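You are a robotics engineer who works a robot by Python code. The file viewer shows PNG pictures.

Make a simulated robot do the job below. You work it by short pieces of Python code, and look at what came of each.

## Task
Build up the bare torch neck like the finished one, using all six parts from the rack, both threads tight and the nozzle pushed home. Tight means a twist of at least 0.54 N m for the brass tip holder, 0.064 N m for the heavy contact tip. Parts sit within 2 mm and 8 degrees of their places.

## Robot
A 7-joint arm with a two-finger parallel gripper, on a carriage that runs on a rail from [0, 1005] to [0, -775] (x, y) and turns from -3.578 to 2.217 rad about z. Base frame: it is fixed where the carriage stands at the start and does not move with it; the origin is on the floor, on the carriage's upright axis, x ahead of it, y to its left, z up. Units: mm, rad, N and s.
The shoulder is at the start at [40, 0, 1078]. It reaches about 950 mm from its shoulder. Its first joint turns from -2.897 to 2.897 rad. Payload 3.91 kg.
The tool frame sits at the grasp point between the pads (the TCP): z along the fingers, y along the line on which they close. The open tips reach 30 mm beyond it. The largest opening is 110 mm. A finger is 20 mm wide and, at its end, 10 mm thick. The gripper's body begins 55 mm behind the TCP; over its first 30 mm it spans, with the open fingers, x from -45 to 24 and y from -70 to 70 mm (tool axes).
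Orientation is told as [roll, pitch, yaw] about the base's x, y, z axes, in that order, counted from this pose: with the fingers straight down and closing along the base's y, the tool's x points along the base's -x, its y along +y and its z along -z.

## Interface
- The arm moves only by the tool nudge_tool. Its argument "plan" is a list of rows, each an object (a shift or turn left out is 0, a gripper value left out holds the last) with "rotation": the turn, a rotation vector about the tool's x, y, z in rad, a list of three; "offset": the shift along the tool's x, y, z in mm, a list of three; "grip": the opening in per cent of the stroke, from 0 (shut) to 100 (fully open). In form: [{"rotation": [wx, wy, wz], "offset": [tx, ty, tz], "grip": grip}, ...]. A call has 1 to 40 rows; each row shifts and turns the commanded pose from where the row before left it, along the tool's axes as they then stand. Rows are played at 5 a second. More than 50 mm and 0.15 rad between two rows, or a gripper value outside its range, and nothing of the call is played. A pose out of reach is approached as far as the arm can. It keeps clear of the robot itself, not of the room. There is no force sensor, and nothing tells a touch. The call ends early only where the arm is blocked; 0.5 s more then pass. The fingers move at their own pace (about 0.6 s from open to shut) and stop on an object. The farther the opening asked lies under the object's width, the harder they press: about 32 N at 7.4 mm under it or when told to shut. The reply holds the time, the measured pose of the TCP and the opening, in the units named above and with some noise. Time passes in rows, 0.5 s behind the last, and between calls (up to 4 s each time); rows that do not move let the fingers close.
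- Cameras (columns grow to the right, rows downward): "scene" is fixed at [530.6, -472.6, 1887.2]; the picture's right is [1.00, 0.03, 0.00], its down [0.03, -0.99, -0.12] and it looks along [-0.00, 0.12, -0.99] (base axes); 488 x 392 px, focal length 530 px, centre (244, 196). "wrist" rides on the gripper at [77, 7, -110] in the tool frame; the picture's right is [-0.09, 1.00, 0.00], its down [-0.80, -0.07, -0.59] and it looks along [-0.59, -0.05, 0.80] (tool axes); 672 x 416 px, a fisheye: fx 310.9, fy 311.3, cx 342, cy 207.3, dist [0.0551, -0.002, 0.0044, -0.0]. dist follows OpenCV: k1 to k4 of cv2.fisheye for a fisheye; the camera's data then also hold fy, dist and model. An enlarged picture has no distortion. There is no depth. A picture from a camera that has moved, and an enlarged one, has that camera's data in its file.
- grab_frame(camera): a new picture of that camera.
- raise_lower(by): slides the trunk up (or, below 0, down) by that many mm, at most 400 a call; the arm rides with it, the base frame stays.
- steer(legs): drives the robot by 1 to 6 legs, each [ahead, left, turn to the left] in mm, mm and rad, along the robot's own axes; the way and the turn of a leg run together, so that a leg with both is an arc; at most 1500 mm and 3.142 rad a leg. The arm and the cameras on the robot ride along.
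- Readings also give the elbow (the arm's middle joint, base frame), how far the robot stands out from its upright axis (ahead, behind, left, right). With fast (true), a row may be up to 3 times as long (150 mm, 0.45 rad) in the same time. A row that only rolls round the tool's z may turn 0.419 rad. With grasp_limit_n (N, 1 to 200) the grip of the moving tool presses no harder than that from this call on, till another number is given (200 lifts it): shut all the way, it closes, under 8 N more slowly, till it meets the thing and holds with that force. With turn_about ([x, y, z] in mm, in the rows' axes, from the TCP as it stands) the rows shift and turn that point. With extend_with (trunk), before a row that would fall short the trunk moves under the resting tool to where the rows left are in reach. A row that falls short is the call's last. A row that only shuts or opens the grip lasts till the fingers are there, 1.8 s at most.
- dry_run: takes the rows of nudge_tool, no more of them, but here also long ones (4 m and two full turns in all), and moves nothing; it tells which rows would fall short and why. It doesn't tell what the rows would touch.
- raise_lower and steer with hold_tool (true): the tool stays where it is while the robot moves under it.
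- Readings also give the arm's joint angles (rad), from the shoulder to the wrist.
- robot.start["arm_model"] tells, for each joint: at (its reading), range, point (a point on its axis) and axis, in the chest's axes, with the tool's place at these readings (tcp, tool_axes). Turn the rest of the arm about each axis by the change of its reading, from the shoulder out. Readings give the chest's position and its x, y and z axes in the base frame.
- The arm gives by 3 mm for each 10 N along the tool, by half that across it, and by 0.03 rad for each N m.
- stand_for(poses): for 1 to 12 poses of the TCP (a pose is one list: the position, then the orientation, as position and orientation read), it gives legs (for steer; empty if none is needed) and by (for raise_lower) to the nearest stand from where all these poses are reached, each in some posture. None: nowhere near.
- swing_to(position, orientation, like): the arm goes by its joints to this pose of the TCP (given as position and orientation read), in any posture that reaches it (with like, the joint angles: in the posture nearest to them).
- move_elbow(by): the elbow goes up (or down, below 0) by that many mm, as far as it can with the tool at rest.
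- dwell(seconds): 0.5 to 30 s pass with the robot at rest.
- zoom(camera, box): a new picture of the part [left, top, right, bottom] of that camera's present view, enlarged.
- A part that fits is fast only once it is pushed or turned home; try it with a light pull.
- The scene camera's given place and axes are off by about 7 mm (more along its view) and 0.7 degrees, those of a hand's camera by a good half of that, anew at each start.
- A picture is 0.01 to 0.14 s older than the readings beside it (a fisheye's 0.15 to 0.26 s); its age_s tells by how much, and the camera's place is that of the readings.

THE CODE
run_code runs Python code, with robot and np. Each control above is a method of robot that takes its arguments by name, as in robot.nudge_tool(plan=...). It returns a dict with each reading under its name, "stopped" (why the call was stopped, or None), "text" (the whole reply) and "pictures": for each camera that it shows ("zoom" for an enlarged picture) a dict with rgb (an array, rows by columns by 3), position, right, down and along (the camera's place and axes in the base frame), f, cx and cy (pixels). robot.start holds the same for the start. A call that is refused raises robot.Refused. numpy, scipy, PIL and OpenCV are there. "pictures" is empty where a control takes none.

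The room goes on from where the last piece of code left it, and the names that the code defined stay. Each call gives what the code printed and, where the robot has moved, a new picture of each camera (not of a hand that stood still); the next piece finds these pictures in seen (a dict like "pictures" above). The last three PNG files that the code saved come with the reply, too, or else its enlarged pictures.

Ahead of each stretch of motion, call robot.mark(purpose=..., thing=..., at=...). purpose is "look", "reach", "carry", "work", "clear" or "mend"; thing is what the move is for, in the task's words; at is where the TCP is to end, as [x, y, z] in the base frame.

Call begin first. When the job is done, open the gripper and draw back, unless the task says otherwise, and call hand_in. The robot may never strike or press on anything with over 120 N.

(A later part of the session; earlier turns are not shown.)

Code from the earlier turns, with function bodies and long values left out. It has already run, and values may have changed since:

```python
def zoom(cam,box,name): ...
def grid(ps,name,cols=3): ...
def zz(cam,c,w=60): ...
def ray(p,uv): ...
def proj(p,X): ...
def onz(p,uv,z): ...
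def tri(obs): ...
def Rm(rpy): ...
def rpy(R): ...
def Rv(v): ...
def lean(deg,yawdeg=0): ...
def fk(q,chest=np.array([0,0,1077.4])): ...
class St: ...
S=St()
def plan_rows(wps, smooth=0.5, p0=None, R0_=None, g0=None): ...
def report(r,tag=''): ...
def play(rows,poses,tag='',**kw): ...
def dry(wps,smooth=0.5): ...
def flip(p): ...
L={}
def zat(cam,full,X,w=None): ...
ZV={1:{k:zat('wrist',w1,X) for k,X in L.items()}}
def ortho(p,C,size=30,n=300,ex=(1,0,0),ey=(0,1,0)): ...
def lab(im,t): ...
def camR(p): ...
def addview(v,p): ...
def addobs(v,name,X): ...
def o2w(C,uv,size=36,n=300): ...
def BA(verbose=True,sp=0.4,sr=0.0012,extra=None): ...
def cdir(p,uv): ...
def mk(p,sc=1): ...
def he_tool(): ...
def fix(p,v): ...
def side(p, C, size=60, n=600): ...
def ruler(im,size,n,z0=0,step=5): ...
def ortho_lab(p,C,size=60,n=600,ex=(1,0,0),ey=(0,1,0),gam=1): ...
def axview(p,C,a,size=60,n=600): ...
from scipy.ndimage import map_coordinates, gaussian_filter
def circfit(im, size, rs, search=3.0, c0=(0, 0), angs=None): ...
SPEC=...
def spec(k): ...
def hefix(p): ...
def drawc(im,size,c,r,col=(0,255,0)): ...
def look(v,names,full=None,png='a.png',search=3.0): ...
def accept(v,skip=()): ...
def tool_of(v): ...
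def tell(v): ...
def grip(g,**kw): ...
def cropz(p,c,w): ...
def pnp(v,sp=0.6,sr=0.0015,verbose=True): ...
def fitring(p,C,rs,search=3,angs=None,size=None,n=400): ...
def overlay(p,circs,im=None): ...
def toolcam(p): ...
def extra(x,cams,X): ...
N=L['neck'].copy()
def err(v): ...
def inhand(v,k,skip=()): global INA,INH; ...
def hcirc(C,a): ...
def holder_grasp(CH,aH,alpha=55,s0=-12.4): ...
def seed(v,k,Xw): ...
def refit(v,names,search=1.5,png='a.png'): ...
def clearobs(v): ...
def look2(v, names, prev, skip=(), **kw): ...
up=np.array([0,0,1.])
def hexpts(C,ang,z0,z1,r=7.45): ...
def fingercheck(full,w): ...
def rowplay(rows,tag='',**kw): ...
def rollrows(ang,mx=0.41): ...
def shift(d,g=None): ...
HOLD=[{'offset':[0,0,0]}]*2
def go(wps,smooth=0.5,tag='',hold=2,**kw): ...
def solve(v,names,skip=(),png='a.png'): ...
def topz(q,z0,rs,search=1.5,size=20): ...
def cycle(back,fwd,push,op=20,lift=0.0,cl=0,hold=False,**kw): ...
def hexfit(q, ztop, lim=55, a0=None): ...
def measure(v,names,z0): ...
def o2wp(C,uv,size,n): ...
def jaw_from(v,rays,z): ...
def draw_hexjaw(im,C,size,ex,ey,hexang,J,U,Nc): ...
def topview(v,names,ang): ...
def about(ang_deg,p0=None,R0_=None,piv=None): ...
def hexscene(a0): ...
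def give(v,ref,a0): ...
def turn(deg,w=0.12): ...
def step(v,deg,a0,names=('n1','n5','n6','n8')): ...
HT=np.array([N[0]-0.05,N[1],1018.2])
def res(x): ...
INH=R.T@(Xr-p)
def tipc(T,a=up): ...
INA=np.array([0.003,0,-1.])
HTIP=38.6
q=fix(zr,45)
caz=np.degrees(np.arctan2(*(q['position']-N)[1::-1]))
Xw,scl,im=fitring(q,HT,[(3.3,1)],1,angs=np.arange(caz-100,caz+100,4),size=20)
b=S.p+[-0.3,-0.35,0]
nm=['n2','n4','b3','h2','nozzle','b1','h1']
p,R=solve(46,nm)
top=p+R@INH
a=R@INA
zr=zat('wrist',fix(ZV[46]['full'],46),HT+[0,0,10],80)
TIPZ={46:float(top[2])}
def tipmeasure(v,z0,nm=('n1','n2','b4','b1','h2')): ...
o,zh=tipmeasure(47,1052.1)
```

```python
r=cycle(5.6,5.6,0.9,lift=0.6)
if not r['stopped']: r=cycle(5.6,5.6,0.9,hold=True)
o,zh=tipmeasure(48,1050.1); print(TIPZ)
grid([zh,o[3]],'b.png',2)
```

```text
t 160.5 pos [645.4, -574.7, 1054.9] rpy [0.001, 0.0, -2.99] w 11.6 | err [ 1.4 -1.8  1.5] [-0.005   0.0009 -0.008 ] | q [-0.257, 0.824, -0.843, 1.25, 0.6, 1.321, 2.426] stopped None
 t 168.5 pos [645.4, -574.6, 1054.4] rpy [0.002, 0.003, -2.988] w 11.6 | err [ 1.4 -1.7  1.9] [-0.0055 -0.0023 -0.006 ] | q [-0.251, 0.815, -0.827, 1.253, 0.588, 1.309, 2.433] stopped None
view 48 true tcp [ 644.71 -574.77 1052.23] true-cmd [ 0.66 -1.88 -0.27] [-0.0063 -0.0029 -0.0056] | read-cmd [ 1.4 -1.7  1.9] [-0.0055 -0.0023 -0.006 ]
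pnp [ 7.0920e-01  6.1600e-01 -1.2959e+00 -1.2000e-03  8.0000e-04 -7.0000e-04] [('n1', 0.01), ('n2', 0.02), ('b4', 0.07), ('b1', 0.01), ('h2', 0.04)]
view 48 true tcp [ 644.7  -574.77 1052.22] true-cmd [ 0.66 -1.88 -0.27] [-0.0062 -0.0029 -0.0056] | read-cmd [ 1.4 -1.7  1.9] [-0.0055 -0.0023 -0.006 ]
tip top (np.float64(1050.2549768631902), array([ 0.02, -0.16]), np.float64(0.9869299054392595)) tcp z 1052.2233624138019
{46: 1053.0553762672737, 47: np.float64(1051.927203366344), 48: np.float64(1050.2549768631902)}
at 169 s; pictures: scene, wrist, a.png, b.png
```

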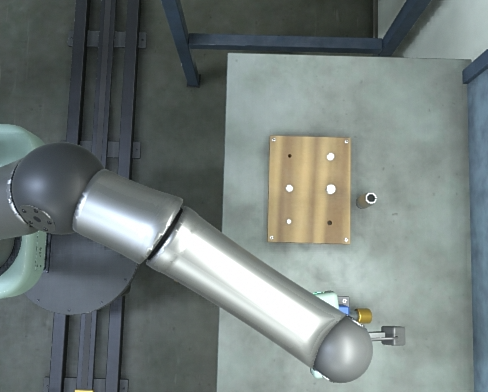

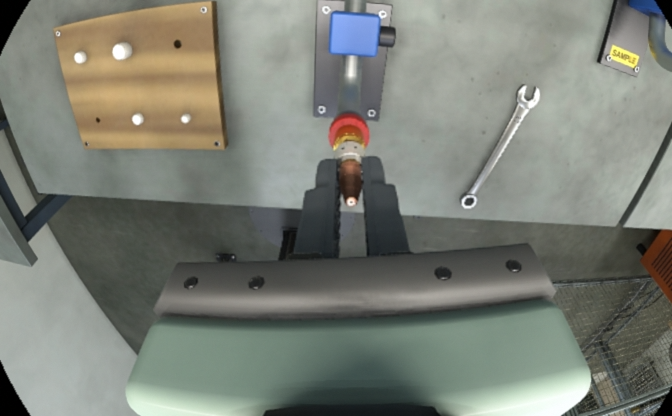

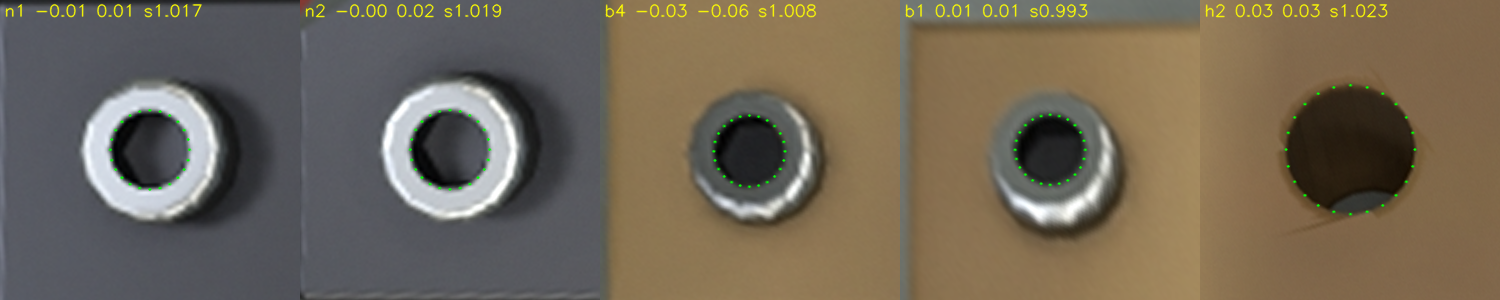

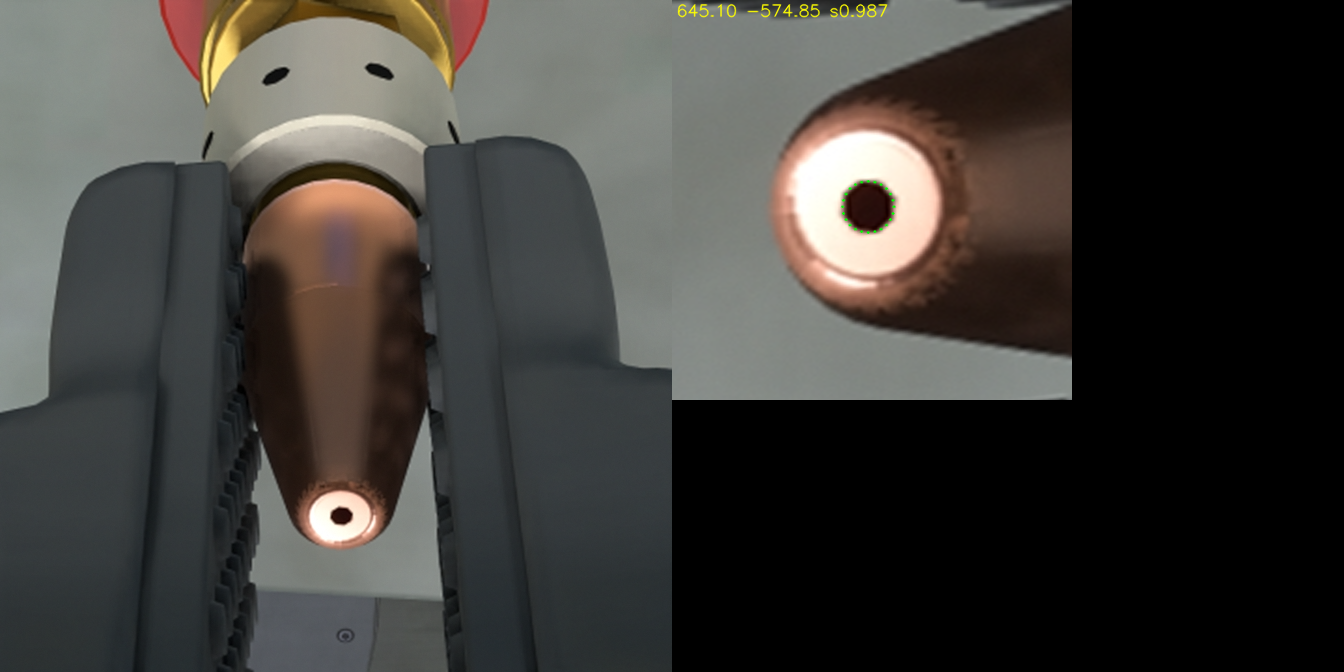

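```python
def octa(v):
    f=fix(ZV[v]['full'],v); out=[]
    for rep in range(3):
        z=fix(zat('wrist',f,[N[0],N[1],TIPZ[v]],24),v)
        Xw,scl,im=fitring(z,[N[0],N[1],TIPZ[v]],SPEC['tip'],0.75,size=4,n=300)
        im=ortho(z,Xw,3,300); g=im.astype(float).mean(2); th=np.linspace(0,2*np.pi,192,endpoint=False); rr=np.linspace(0.4,0.9,26)
        P=map_coordinates(g,[149.5-np.outer(np.sin(th),rr)*100,149.5+np.outer(np.cos(th),rr)*100],order=1)
        P=(P-P[:,:1])/(P[:,-1:]-P[:,:1]); rad=(1-P).mean(1)*0.5
        c=(rad*np.exp(8j*th)).mean(); out.append(c)
    c=np.mean(out); return np.degrees(np.angle(c))/8%45,abs(c),{'rgb':im}
OC={}; o48=octa(48); OC[48]=o48[0]; print(o48[:2])
r=cycle(5.6,5.6,0.9,hold=True)
o,zh=tipmeasure(49,1049.3); o49=octa(49); OC[49]=o49[0]; print(TIPZ,o49[:2],'expected if free',(OC[48]-np.degrees(5.6))%45)
grid([zh,o48[2],o49[2]],'b.png',3)
```

```text
(np.float64(17.57058615730219), np.float64(0.007157071529895211))
 t 176.7 pos [645.7, -573.3, 1052.3] rpy [-0.001, 0.001, -2.989] w 11.5 | err [ 1.7 -0.4  0.7] [-0.0029  0.0002 -0.007 ] | q [-0.246, 0.815, -0.819, 1.251, 0.585, 1.311, 2.435] stopped None
view 49 true tcp [ 645.   -574.86 1050.81] true-cmd [ 0.96 -1.97 -0.78] [-0.0027 -0.0003 -0.0073] | read-cmd [ 1.7 -0.4  0.7] [-0.0029  0.0002 -0.007 ]
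pnp [ 2.8000e-01  6.2260e-01 -1.5749e+00 -1.2000e-03  6.0000e-04 -3.0000e-04] [('n1', 0.01), ('n2', 0.03), ('b4', 0.06), ('b1', 0.01), ('h2', 0.06)]
view 49 true tcp [ 644.99 -574.86 1050.82] true-cmd [ 0.94 -1.97 -0.77] [-0.0028 -0.0004 -0.0073] | read-cmd [ 1.7 -0.4  0.7] [-0.0029  0.0002 -0.007 ]
tip top (np.float64(1049.2488616914218), array([ 0.02, -0.22]), np.float64(0.9850100687534509)) tcp z 1050.822104370724
{46: 1053.0553762672737, 47: np.float64(1051.927203366344), 48: np.float64(1050.2549768631902), 49: np.float64(1049.2488616914218)} (np.float64(11.179993288462457), np.float64(0.008883912724195598)) expected if free 11.714220884041254
at 177 s; pictures: scene, wrist, a.png
```

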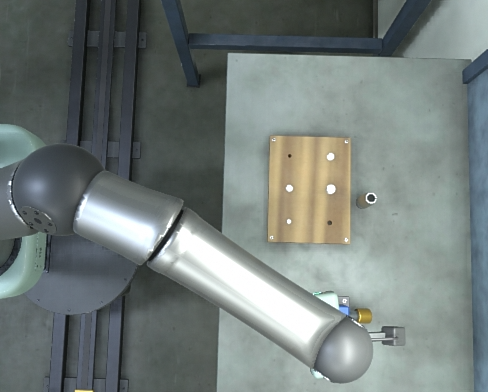

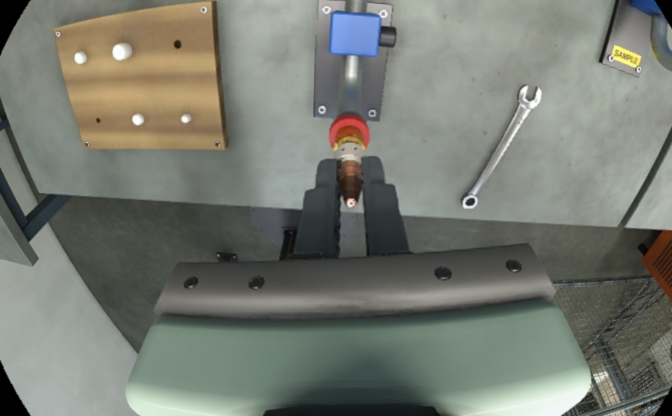

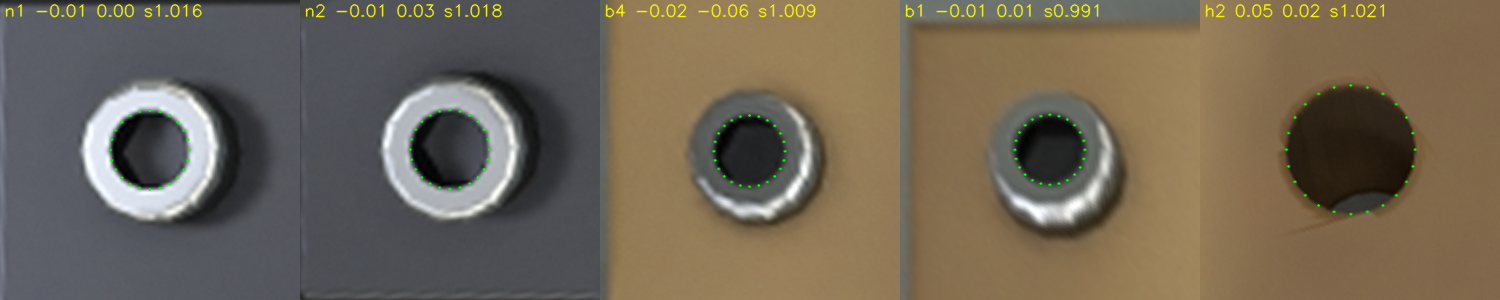

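```python
r=cycle(5.6,3.8,0.6,hold=True)
o,zh=tipmeasure(50,1048.8,('n1','n2','n3')); o50=octa(50); OC[50]=o50[0]; print(TIPZ,o50[:2],'expected if free',(OC[49]-np.degrees(3.8))%45)
r=rowplay([{'rotation':[0,0,0.13]}]*3+HOLD)
o,zh=tipmeasure(51,1048.8,('n1','n2','n3')); o51=octa(51); OC[51]=o51[0]; print(TIPZ,o51[:2],'expected if free',(OC[50]-np.degrees(0.39))%45)
grid([zh,{'rgb':np.vstack([o50[2]['rgb'],o51[2]['rgb']])}],'b.png',2)
```

```text
t 183.9 pos [645.5, -573.4, 1051.9] rpy [0.001, 0.0, -1.184] w 11.6 | err [ 1.5 -0.5  0.9] [-0.0036  0.0001 -0.002 ] | q [-0.061, 0.721, -0.452, 1.253, 0.311, 1.234, 0.791] stopped None
view 50 true tcp [ 645.26 -575.25 1050.43] true-cmd [ 1.21 -2.37 -0.56] [-0.0043  0.0007 -0.003 ] | read-cmd [ 1.5 -0.5  0.9] [-0.0036  0.0001 -0.002 ]
pnp [-7.610e-02 -2.558e-01 -2.074e-01 -2.000e-04 -1.200e-03  4.000e-04] [('n1', 0.03), ('n2', 0.03), ('n3', 0.01)]
view 50 true tcp [ 645.26 -575.26 1050.43] true-cmd [ 1.21 -2.38 -0.57] [-0.0043  0.0007 -0.003 ] | read-cmd [ 1.5 -0.5  0.9] [-0.0036  0.0001 -0.002 ]
tip top (np.float64(1048.7131648597313), array([-0.09, -0.03]), np.float64(0.9856713624330733)) tcp z 1050.42749125229
{46: 1053.0553762672737, 47: np.float64(1051.927203366344), 48: np.float64(1050.2549768631902), 49: np.float64(1049.2488616914218), 50: np.float64(1048.7131648597313)} (np.float64(35.08363866218488), np.float64(0.008600567988987872)) expected if free 18.456031138749665
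 t 185.0 pos [646.2, -575.6, 1051.5] rpy [0.001, 0.002, -1.573] w 11.6 | err [ 2.2 -2.7  0.5] [-0.002 -0.    -0.001] | q [-0.101, 0.737, -0.529, 1.253, 0.367, 1.248, 1.143] stopped None
view 51 true tcp [ 645.3  -575.95 1050.49] true-cmd [ 1.25 -3.07 -0.51] [-0.0023  0.0018 -0.001 ] | read-cmd [ 2.2 -2.7  0.5] [-0.002 -0.    -0.001]
pnp [-9.339e-01 -6.603e-01 -5.871e-01 -7.000e-04  1.500e-03 -1.200e-03] [('n1', 0.02), ('n2', 0.03), ('n3', 0.01)]
view 51 true tcp [ 645.29 -575.96 1050.49] true-cmd [ 1.24 -3.08 -0.51] [-0.0022  0.0018 -0.0009] | read-cmd [ 2.2 -2.7  0.5] [-0.002 -0.    -0.001]
tip top (np.float64(1049.0138044400392), array([ 0.2 , -0.01]), np.float64(0.9992612025919682)) tcp z 1050.485484556707
{46: 1053.0553762672737, 47: np.float64(1051.927203366344), 48: np.float64(1050.2549768631902), 49: np.float64(1049.2488616914218), 50: np.float64(1048.7131648597313), 51: np.float64(1049.0138044400392)} (np.float64(35.86264283936562), np.float64(0.009177506699189635)) expected if free 12.738284652082775
at 185 s; pictures: scene, wrist, a.png, b.png
```

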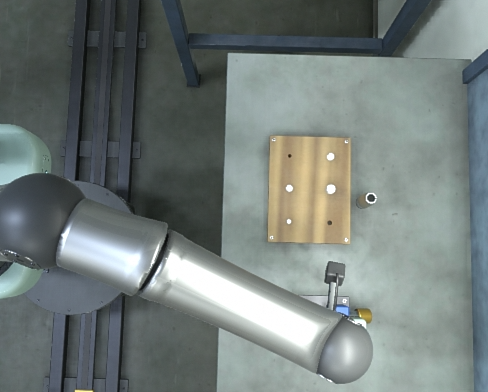

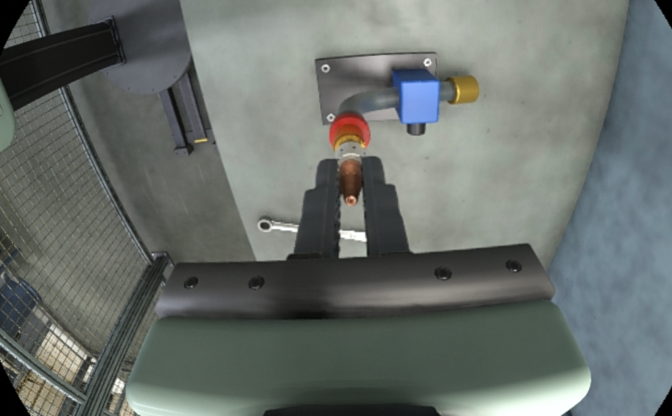

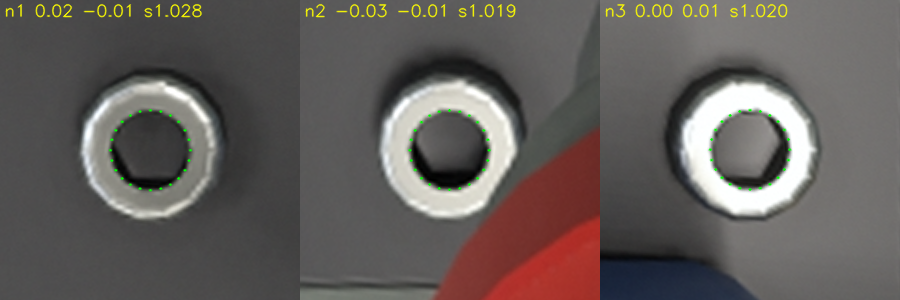

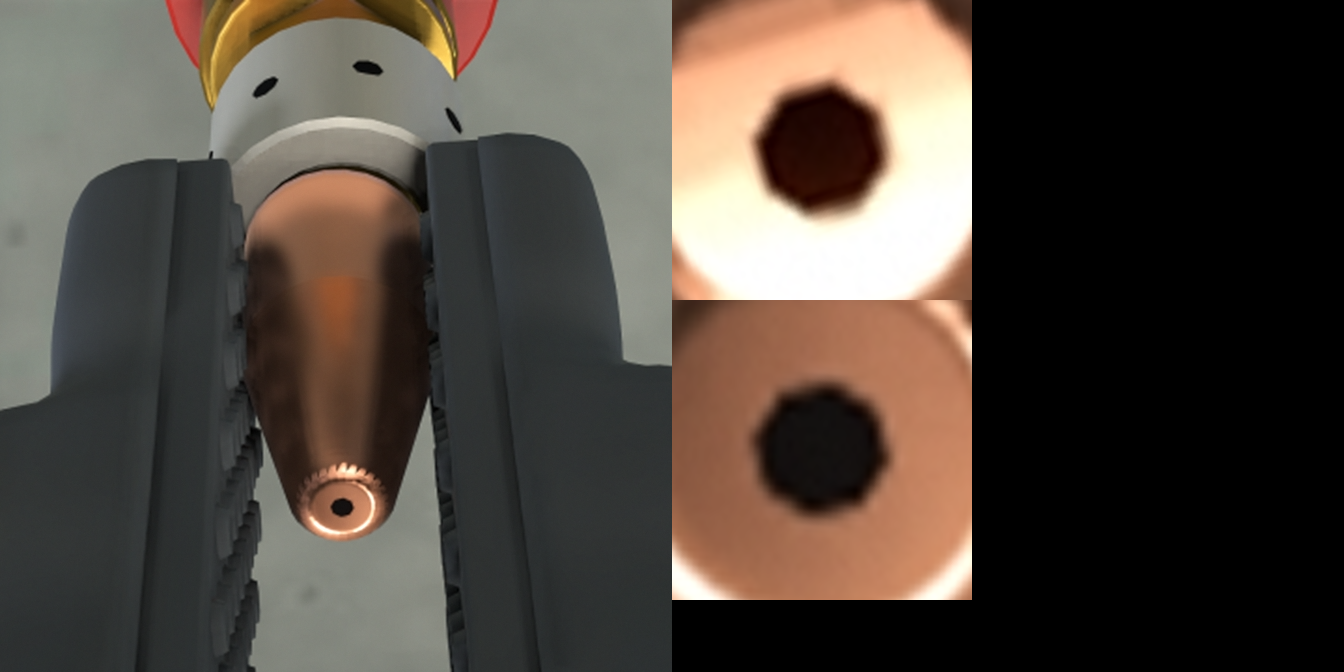

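```python
Nz=L['nozzle'].copy(); Rz_=lean(10); e1=np.array([1.8,-2.3,-1.8])
tcp_n=np.array([Nz[0],Nz[1],878.])-Rz_@np.array([1.8,0,30]); print(tcp_n)
pre=tcp_n+[0,0,58]-e1
wp=[dict(p=S.p+[0,0,42],v=110),dict(p=S.p+[25,55,44],R=lean(2,-72)),dict(p=pre+[-3,-8,30],R=lean(10,-4),g=42),dict(p=pre,R=Rz_,v=80)]
r=dry(wp+[dict(p=tcp_n)])
if 'every row' in r['text']:
    robot.mark(purpose='clear',thing='heavy contact tip',at=[645.2,-574.7,1092.0])
    grip(28)
    robot.mark(purpose='reach',thing='nozzle',at=[float(x) for x in tcp_n])
    r=go(wp,0.7)
    look(52,['nozzle','b2','b3','h2','n3','n1','n4'],search=3.5)
```

```text
[ 758.05600942 -356.66380039  907.85679931]
19 every row is in reach
grip t 185.6 pos [646.3, -575.5, 1051.6] rpy [0.001, 0.002, -1.573] w 30.5 | err [ 2.3 -2.6  0.6] [-0.002 -0.    -0.001] | q [-0.101, 0.737, -0.529, 1.253, 0.367, 1.246, 1.143] stopped None
 t 189.9 pos [759.2, -357.4, 967.6] rpy [-0.003, -0.172, -0.001] w 45.3 | err [ 2.9 -3.  -0.1] [-0.003   0.0025 -0.0015] | q [-0.22, 0.997, -0.192, 0.922, 0.154, 1.063, 0.068] stopped None
at 190 s; pictures: scene, wrist, a.png
```

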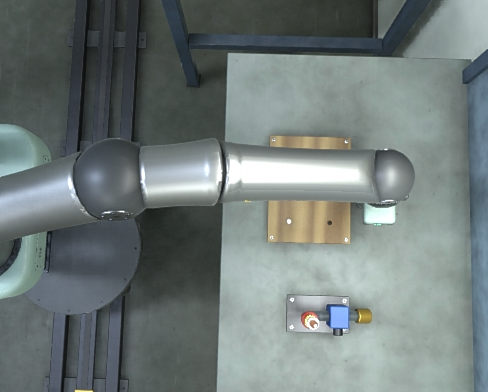

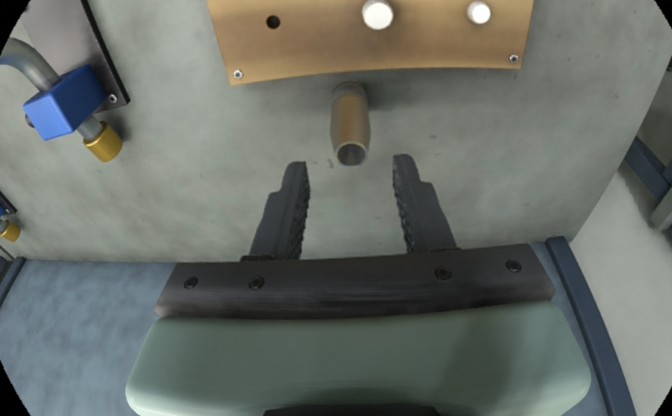

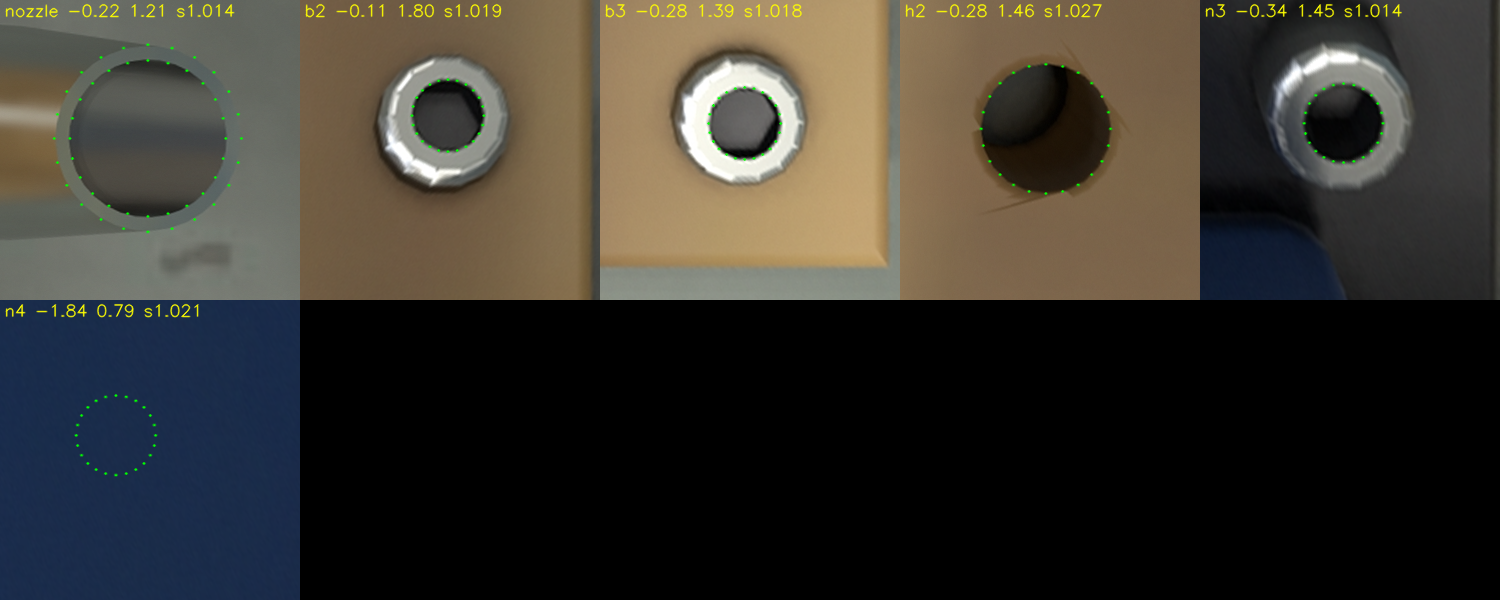

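```python
accept(52,skip=('n4',)); p,R=pnp(52,sp=1.5,sr=0.002); e,dR=err(52)
tg=np.array([Nz[0],Nz[1],878.])-R@np.array([1.8,0,30]); b=tg-e; print(b-S.p)
r=go([dict(p=b+[0,0,42],v=60),dict(p=b,v=70)],0.4,hold=0)
if r['position'][2]-S.p[2]<3.0:
    rowplay([{'grip':0}]+HOLD[:1])
    look2(53,['nozzle','b2','b3','h2','n3'],52,search=3)
    p,R=inhand(53,'nozzle')
    zt=zat('wrist',fix(ZV[53]['full'],53),Nz-[0,0,30],110)
    def nozc(T,a=up): return [(T-a*z_,r_,a) for z_,r_ in [(0,9.7),(25,13),(75.5,13)]]
    grid([overlay(fix(zt,53),nozc(p+R@INH))],'b.png',1)
```

```text
pnp [ 6.4680e-01 -1.0012e+00 -2.0700e-01 -2.1000e-03  1.5000e-03  1.0000e-04] [('nozzle', 0.09), ('b2', 0.04), ('b3', 0.02), ('h2', 0.07), ('n3', 0.06)]
view 52 true tcp [ 759.36 -357.54  966.06] true-cmd [ 3.11 -3.18 -1.6 ] [-0.0048  0.0046 -0.0018] | read-cmd [ 2.9 -3.  -0.1] [-0.003   0.0025 -0.0015]
[ -1.16711407   1.02905719 -58.18587175]
 t 191.7 pos [757.5, -357.5, 908.6] rpy [-0.003, -0.172, -0.002] w 45.3 | err [ 2.4 -4.2 -0.9] [-0.003   0.0025 -0.0025] | q [-0.22, 1.058, -0.182, 0.969, 0.159, 0.956, 0.066] stopped None
 t 192.5 pos [757.5, -357.4, 908.6] rpy [-0.003, -0.172, -0.002] w 25.0 | err [ 2.4 -4.1 -0.9] [-0.003   0.0025 -0.0025] | q [-0.22, 1.058, -0.182, 0.969, 0.159, 0.956, 0.066] stopped None
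pnp [ 7.507e-01 -5.406e-01  4.556e-01  1.500e-03 -0.000e+00  6.000e-04] [('b2', 0.02), ('b3', 0.04), ('h2', 0.04), ('n3', 0.04)]
view 53 true tcp [ 757.74 -356.92  907.61] true-cmd [ 2.65 -3.59 -1.86] [-0.0038  0.0028 -0.0025] | read-cmd [ 2.4 -4.1 -0.9] [-0.003   0.0025 -0.0025]
moved by [-0.32 -0.26  0.  ] in tool [ -6.2   -0.05 -15.64] [-0.171 -0.004 -0.985]
at 193 s; pictures: scene, wrist, a.png, b.png
```

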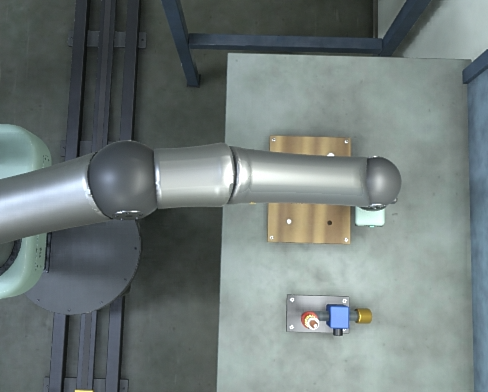

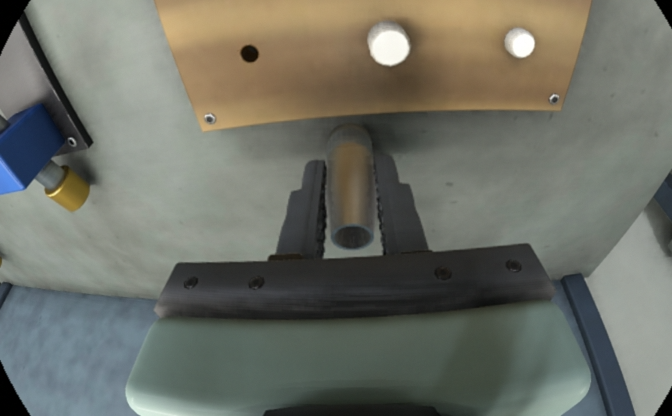

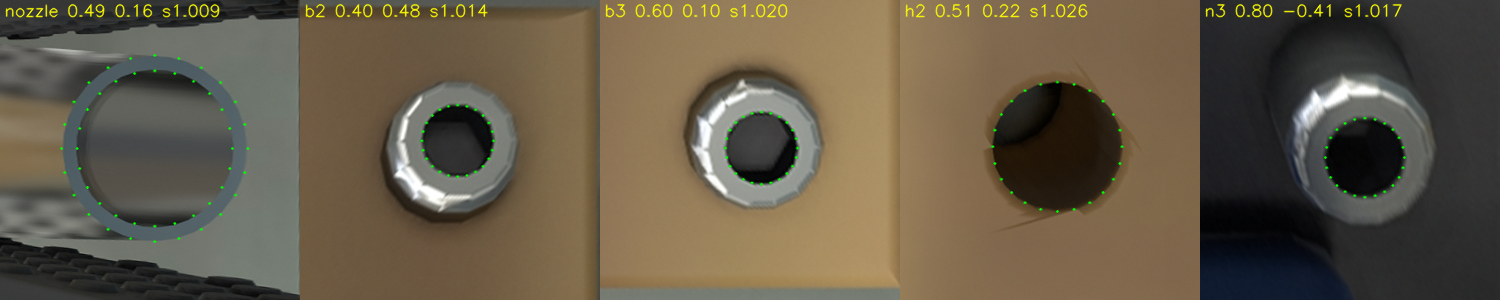

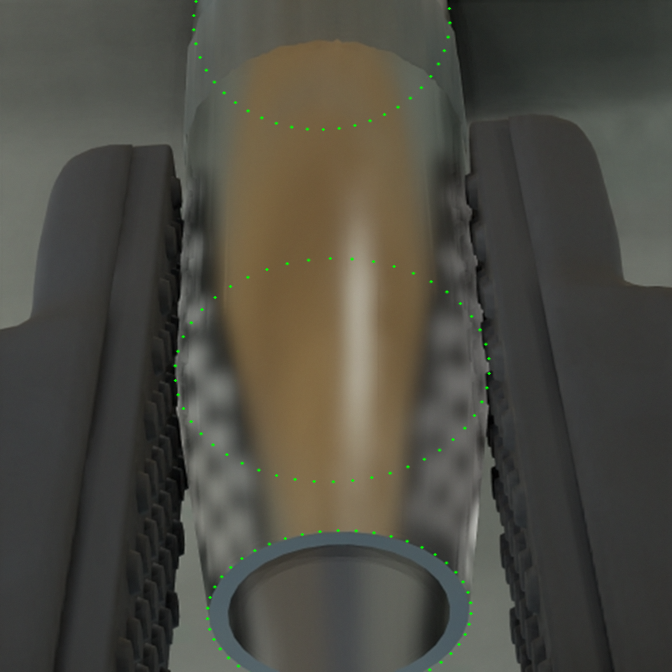

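```python
HN=75.5; INA=np.array([INA[0],0,INA[2]]); INA/=np.linalg.norm(INA)
Rn_=Rv([0.004,0,0])@S.R
bot_t=INH-HN*INA
hov=np.array([HT[0],HT[1],1025.])-(Rv([-0.004,0.003,0])@Rn_)@bot_t-np.array([1.0,-2.3,-0.8]); print(hov)
wp=[dict(p=S.p+[-4,-6,70],v=170),dict(p=hov+[22,42,52],R=Rn_),dict(p=hov+[0,0,52],v=110),dict(p=hov+[0,0,25],v=80),dict(p=hov,v=50)]
rows,poses=plan_rows(wp,0.6); print([(round(float(np.linalg.norm((a+b@bot_t-hov-Rn_@bot_t)[:2])),1),int((a+b@bot_t)[2])) for a,b,_ in poses])
r=dry(wp+[dict(p=hov-[0,0,58])])
```

```text
[ 640.72072935 -572.32980257 1084.83222814]
[(246.7, 851), (245.2, 866), (241.7, 895), (228.5, 925), (200.3, 952), (168.0, 979), (135.7, 1005), (103.4, 1032), (71.3, 1057), (43.3, 1074), (21.3, 1077), (5.2, 1074), (0.1, 1062), (0.0, 1049), (0.0, 1039), (0.0, 1030), (0.0, 1026), (0.0, 1025)]
19 every row is in reach
at 193 s; pictures: scene, wrist
```

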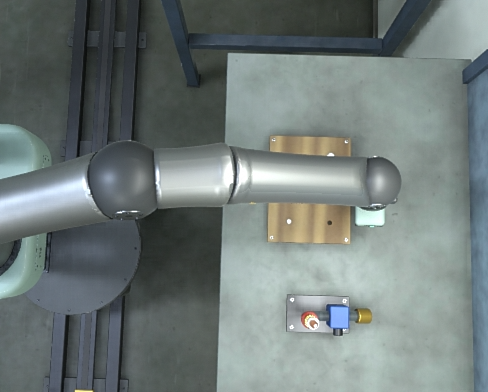

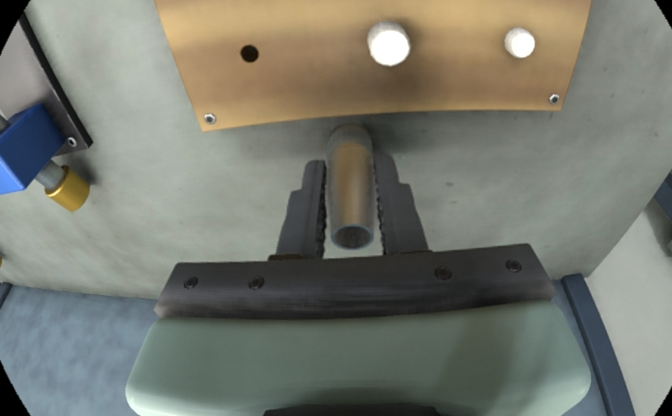

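```python
robot.mark(purpose='carry',thing='nozzle',at=[float(x) for x in hov-[0,0,51]])
r=go(wp,0.6)
nm=['n1','n2','b3','h2','b2','n6','n5']
look(54,nm,search=4); p,R=solve(54,nm)
top=p+R@INH; a=R@INA; print('bottom',top-a*HN-HT,'axis',a)
zt=zat('wrist',fix(ZV[54]['full'],54),HT+[0,0,-5],80); zt2=zat('wrist',fix(ZV[54]['full'],54),top,80)
grid([overlay(fix(zt,54),nozc(top,a)+[(N-[0,0,15.7],13.9),(N-[0,0,0.3],10)]),overlay(fix(zt2,54),nozc(top,a))],'b.png',2)
```

```text
t 196.6 pos [642.8, -573.5, 1085.7] rpy [-0.003, -0.172, -0.002] w 25.0 | err [ 2.1 -1.2  0.9] [-0.007   0.0025 -0.0025] | q [0.066, 0.56, -0.223, 1.386, 0.18, 1.044, -0.321] stopped None
view 54 true tcp [ 642.64 -574.58 1084.17] true-cmd [ 1.92 -2.25 -0.66] [-0.0079  0.0022 -0.0023] | read-cmd [ 2.1 -1.2  0.9] [-0.007   0.0025 -0.0025]
pnp [ 1.8992e+00  5.1170e-01 -1.6504e+00 -3.0000e-04 -2.0000e-03 -3.0000e-04] [('n1', 0.01), ('n2', 0.02), ('b3', 0.02), ('h2', 0.06), ('b2', 0.05), ('n6', 0.05), ('n5', 0.04)]
view 54 true tcp [ 642.65 -574.58 1084.17] true-cmd [ 1.93 -2.25 -0.66] [-0.0079  0.0023 -0.0023] | read-cmd [ 2.1 -1.2  0.9] [-0.007   0.0025 -0.0025]
bottom [ 0.97595855 -0.1919221   6.94130194] axis [-4.99334101e-04  3.90186944e-03  9.99992263e-01]
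at 197 s; pictures: scene, wrist, a.png, b.png
```

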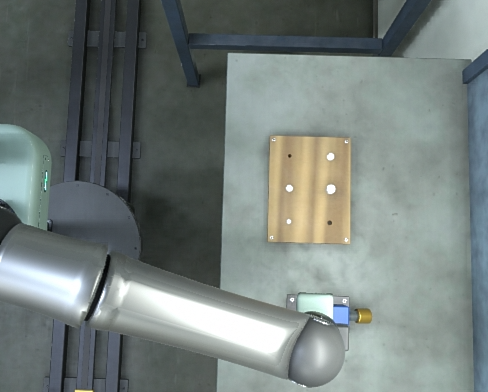

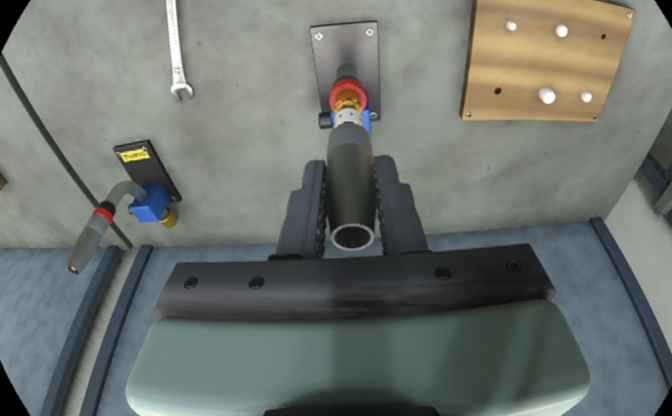

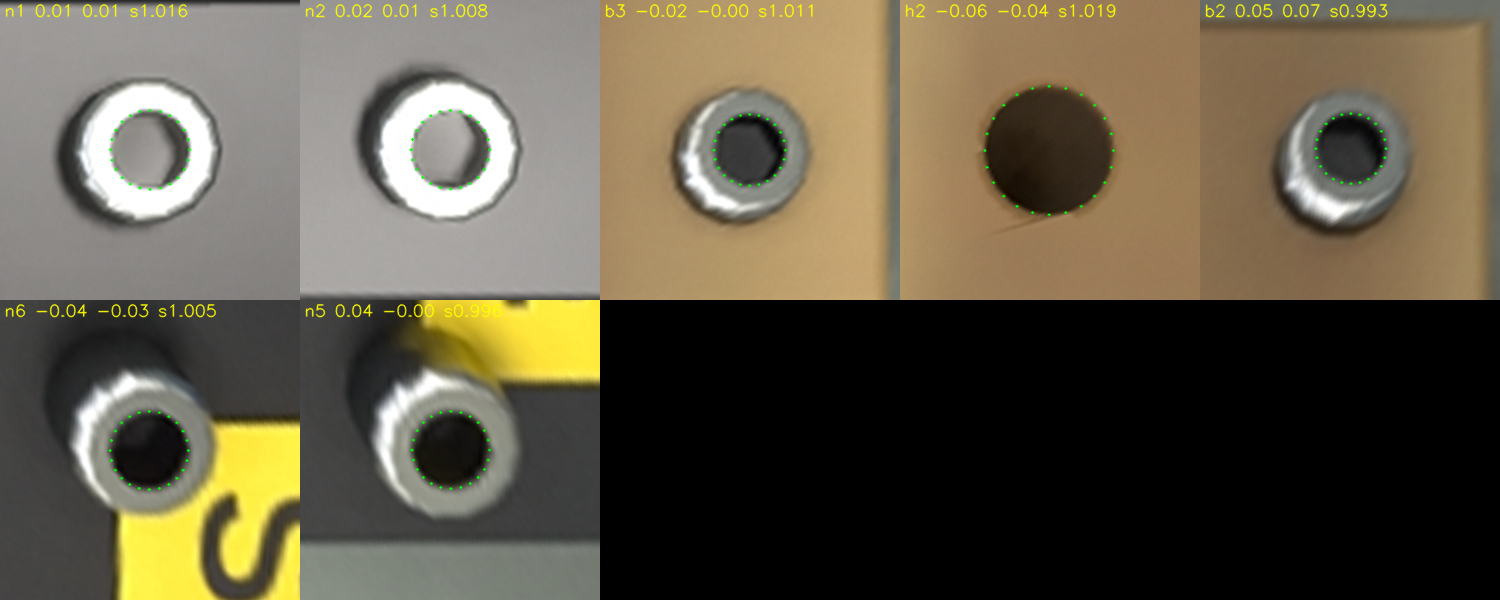

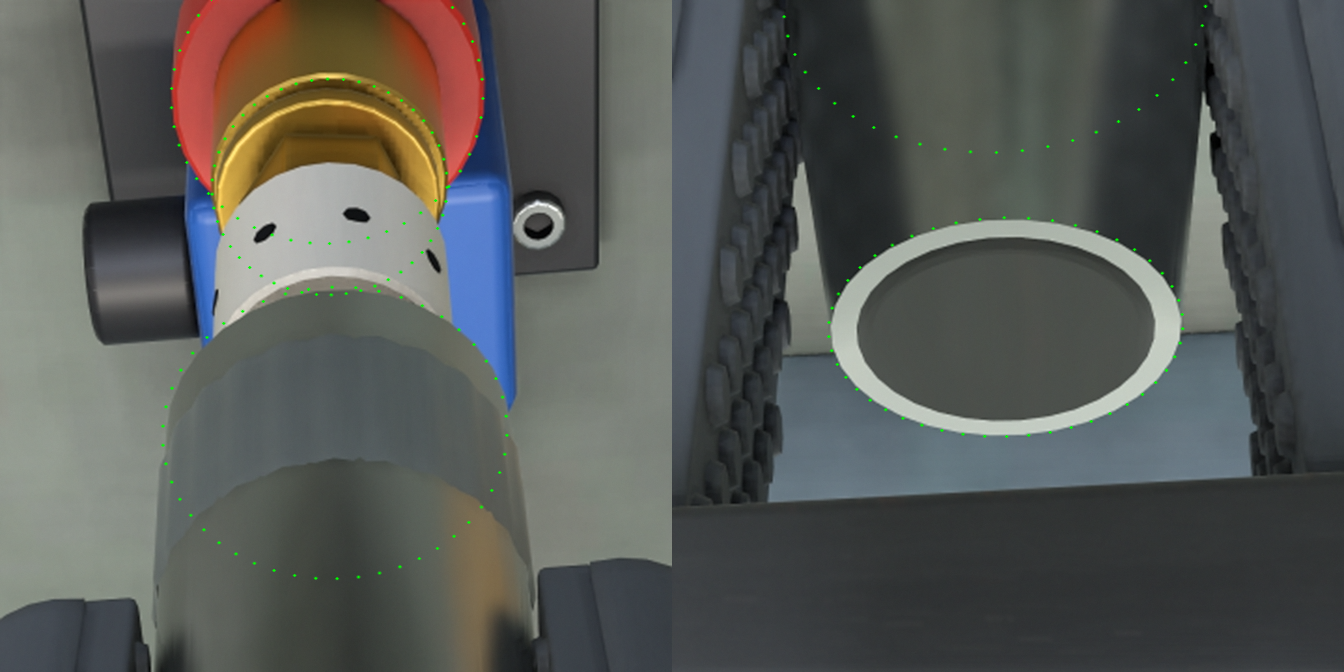

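```python
b=S.p+[-1.05,0.15,0]
r=go([dict(p=b+[0,0,-3],v=12),dict(p=b+[0,0,-13],v=20)],0.2,hold=0)
if r['position'][2]-S.p[2]<3.2:
    r=go([dict(p=b+[0,0,-30],v=35),dict(p=b+[0,0,-39.5],v=16)],0.2)
def nozmeasure(v,prev):
    look2(v,nm,prev,search=4.5); p,R=solve(v,nm)
    zt=zat('wrist',fix(ZV[v]['full'],v),N+[0,0,-8],80); zt2=zat('wrist',fix(ZV[v]['full'],v),p+R@INH,80); ZV[v]['zt']=zt
    o=topz(fix(zt2,v),(p+R@INH)[2],SPEC['nozzle'],size=30,search=4)
    top=p+R@INH; a=R@INA; print('bottom by hand',top-a*HN,'top by picture',o[:3])
    grid([overlay(fix(zt,v),nozc(top,a)+[(N-[0,0,15.7],13.9)]),o[3]],'b.png',2); return p,R
nm=['n1','n2','b3','h2','n6','n5']
p,R=nozmeasure(55,54)
```

```text
t 198.0 pos [640.6, -575.1, 1073.3] rpy [-0.003, -0.172, -0.002] w 25.0 | err [ 0.9 -2.9  1.5] [-0.007   0.0025 -0.0025] | q [0.068, 0.567, -0.22, 1.41, 0.183, 1.012, -0.325] stopped None
 t 199.8 pos [642.4, -574.1, 1045.9] rpy [-0.004, -0.172, -0.002] w 25.0 | err [ 2.7 -1.9  0.6] [-0.0079  0.0025 -0.0027] | q [0.07, 0.59, -0.213, 1.449, 0.188, 0.951, -0.332] stopped None
view 55 true tcp [ 641.25 -574.77 1045.44] true-cmd [ 1.58 -2.59  0.11] [-0.0094  0.0017 -0.0029] | read-cmd [ 2.7 -1.9  0.6] [-0.0079  0.0025 -0.0027]
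pnp [ 4.280e-02 -5.701e-01 -4.233e-01 -2.000e-04  1.100e-03 -6.000e-04] [('n1', 0.01), ('n2', 0.02), ('b3', 0.02), ('h2', 0.03), ('n6', 0.09), ('n5', 0.1)]
view 55 true tcp [ 641.24 -574.77 1045.44] true-cmd [ 1.57 -2.59  0.11] [-0.0094  0.0016 -0.0029] | read-cmd [ 2.7 -1.9  0.6] [-0.0079  0.0025 -0.0027]
bottom by hand [ 644.73824012 -575.150554    986.41188549] top by picture (np.float64(1061.518306094294), array([-0.  , -0.07]), np.float64(1.006719967338719))
at 200 s; pictures: scene, wrist, a.png, b.png
```

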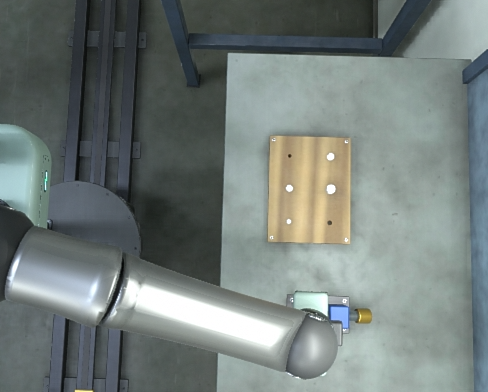

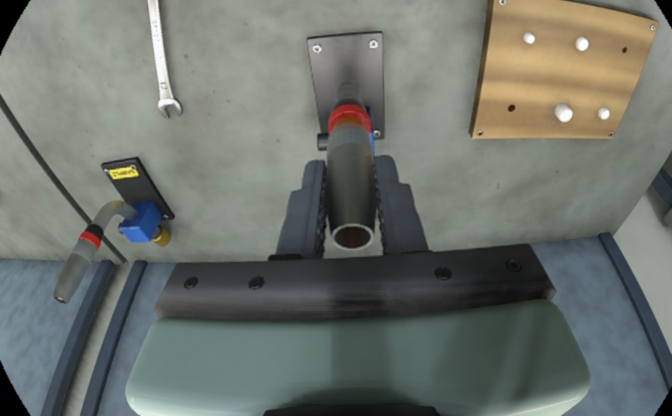

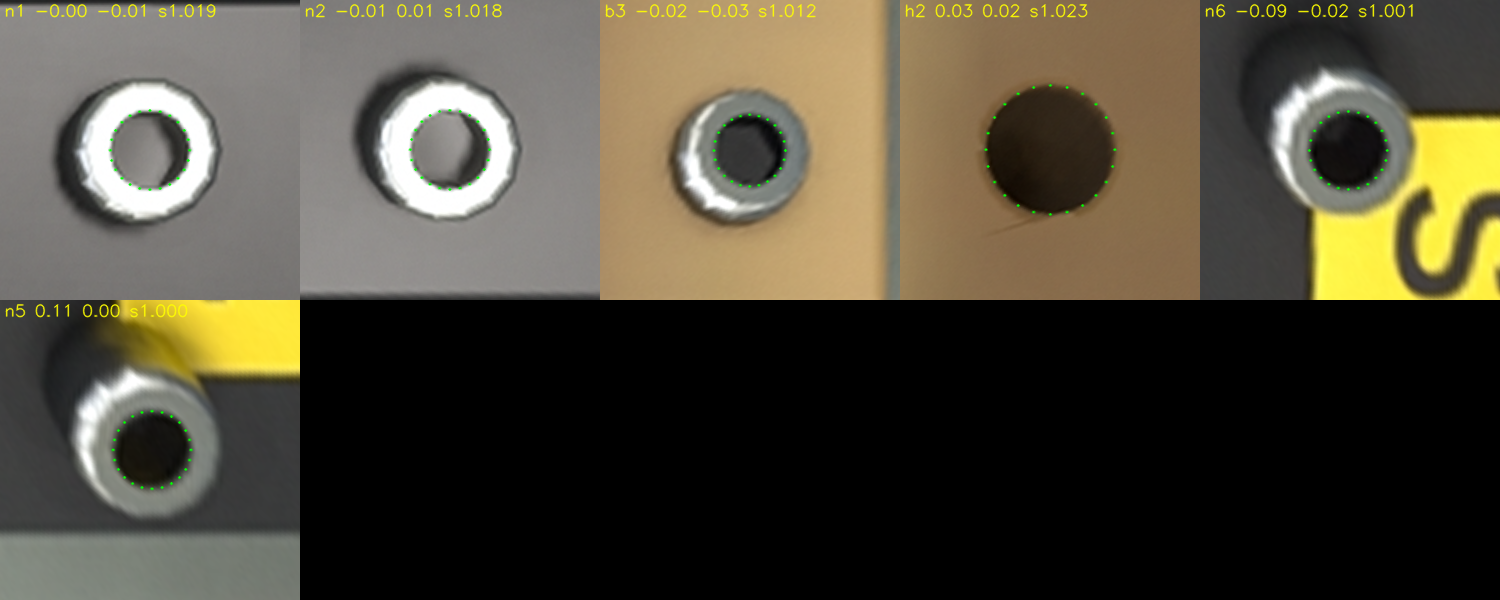

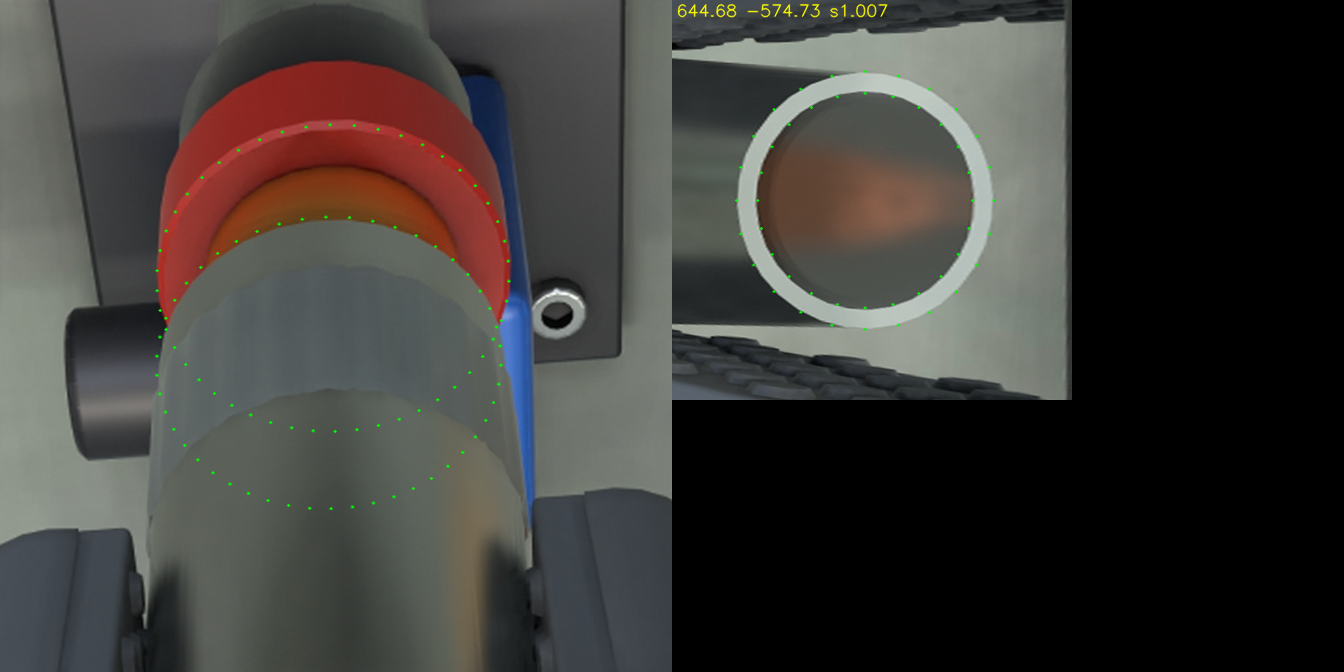

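```python
robot.mark(purpose='work',thing='nozzle (push home)',at=[641.5,-574.6,1033.3])
r=go([dict(p=S.p+[0.3,0.3,-16.5],v=15)],0.3)
p,R=nozmeasure(56,55)
```

```text
t 202.0 pos [642.8, -574.7, 1035.5] rpy [-0.002, -0.176, -0.005] w 25.0 | err [ 2.8 -2.8  6.7] [-0.006  -0.0015 -0.0054] | q [0.073, 0.6, -0.208, 1.463, 0.195, 0.923, -0.337] stopped None
view 56 true tcp [ 647.01 -575.77 1037.61] true-cmd [ 7.03 -3.89  8.78] [-0.0012  0.0362 -0.0103] | read-cmd [ 2.8 -2.8  6.7] [-0.006  -0.0015 -0.0054]
pnp [ 4.4517e+00 -2.5339e+00  3.5979e+00  6.7000e-03  1.7400e-02 -2.9000e-03] [('n1', 0.17), ('n2', 0.32), ('b3', 0.33), ('h2', 0.32), ('n6', 0.95), ('n5', 0.74)]
view 56 true tcp [ 644.12 -576.   1036.05] true-cmd [ 4.15 -4.12  7.22] [ 0.0001  0.0152 -0.007 ] | read-cmd [ 2.8 -2.8  6.7] [-0.006  -0.0015 -0.0054]
bottom by hand [ 646.82742598 -575.83155077  976.98562798] top by picture (np.float64(1054.6046318188974), array([-0.06, -1.31]), np.float64(0.9983838884044556))
at 202 s; pictures: scene, wrist, a.png, b.png
```

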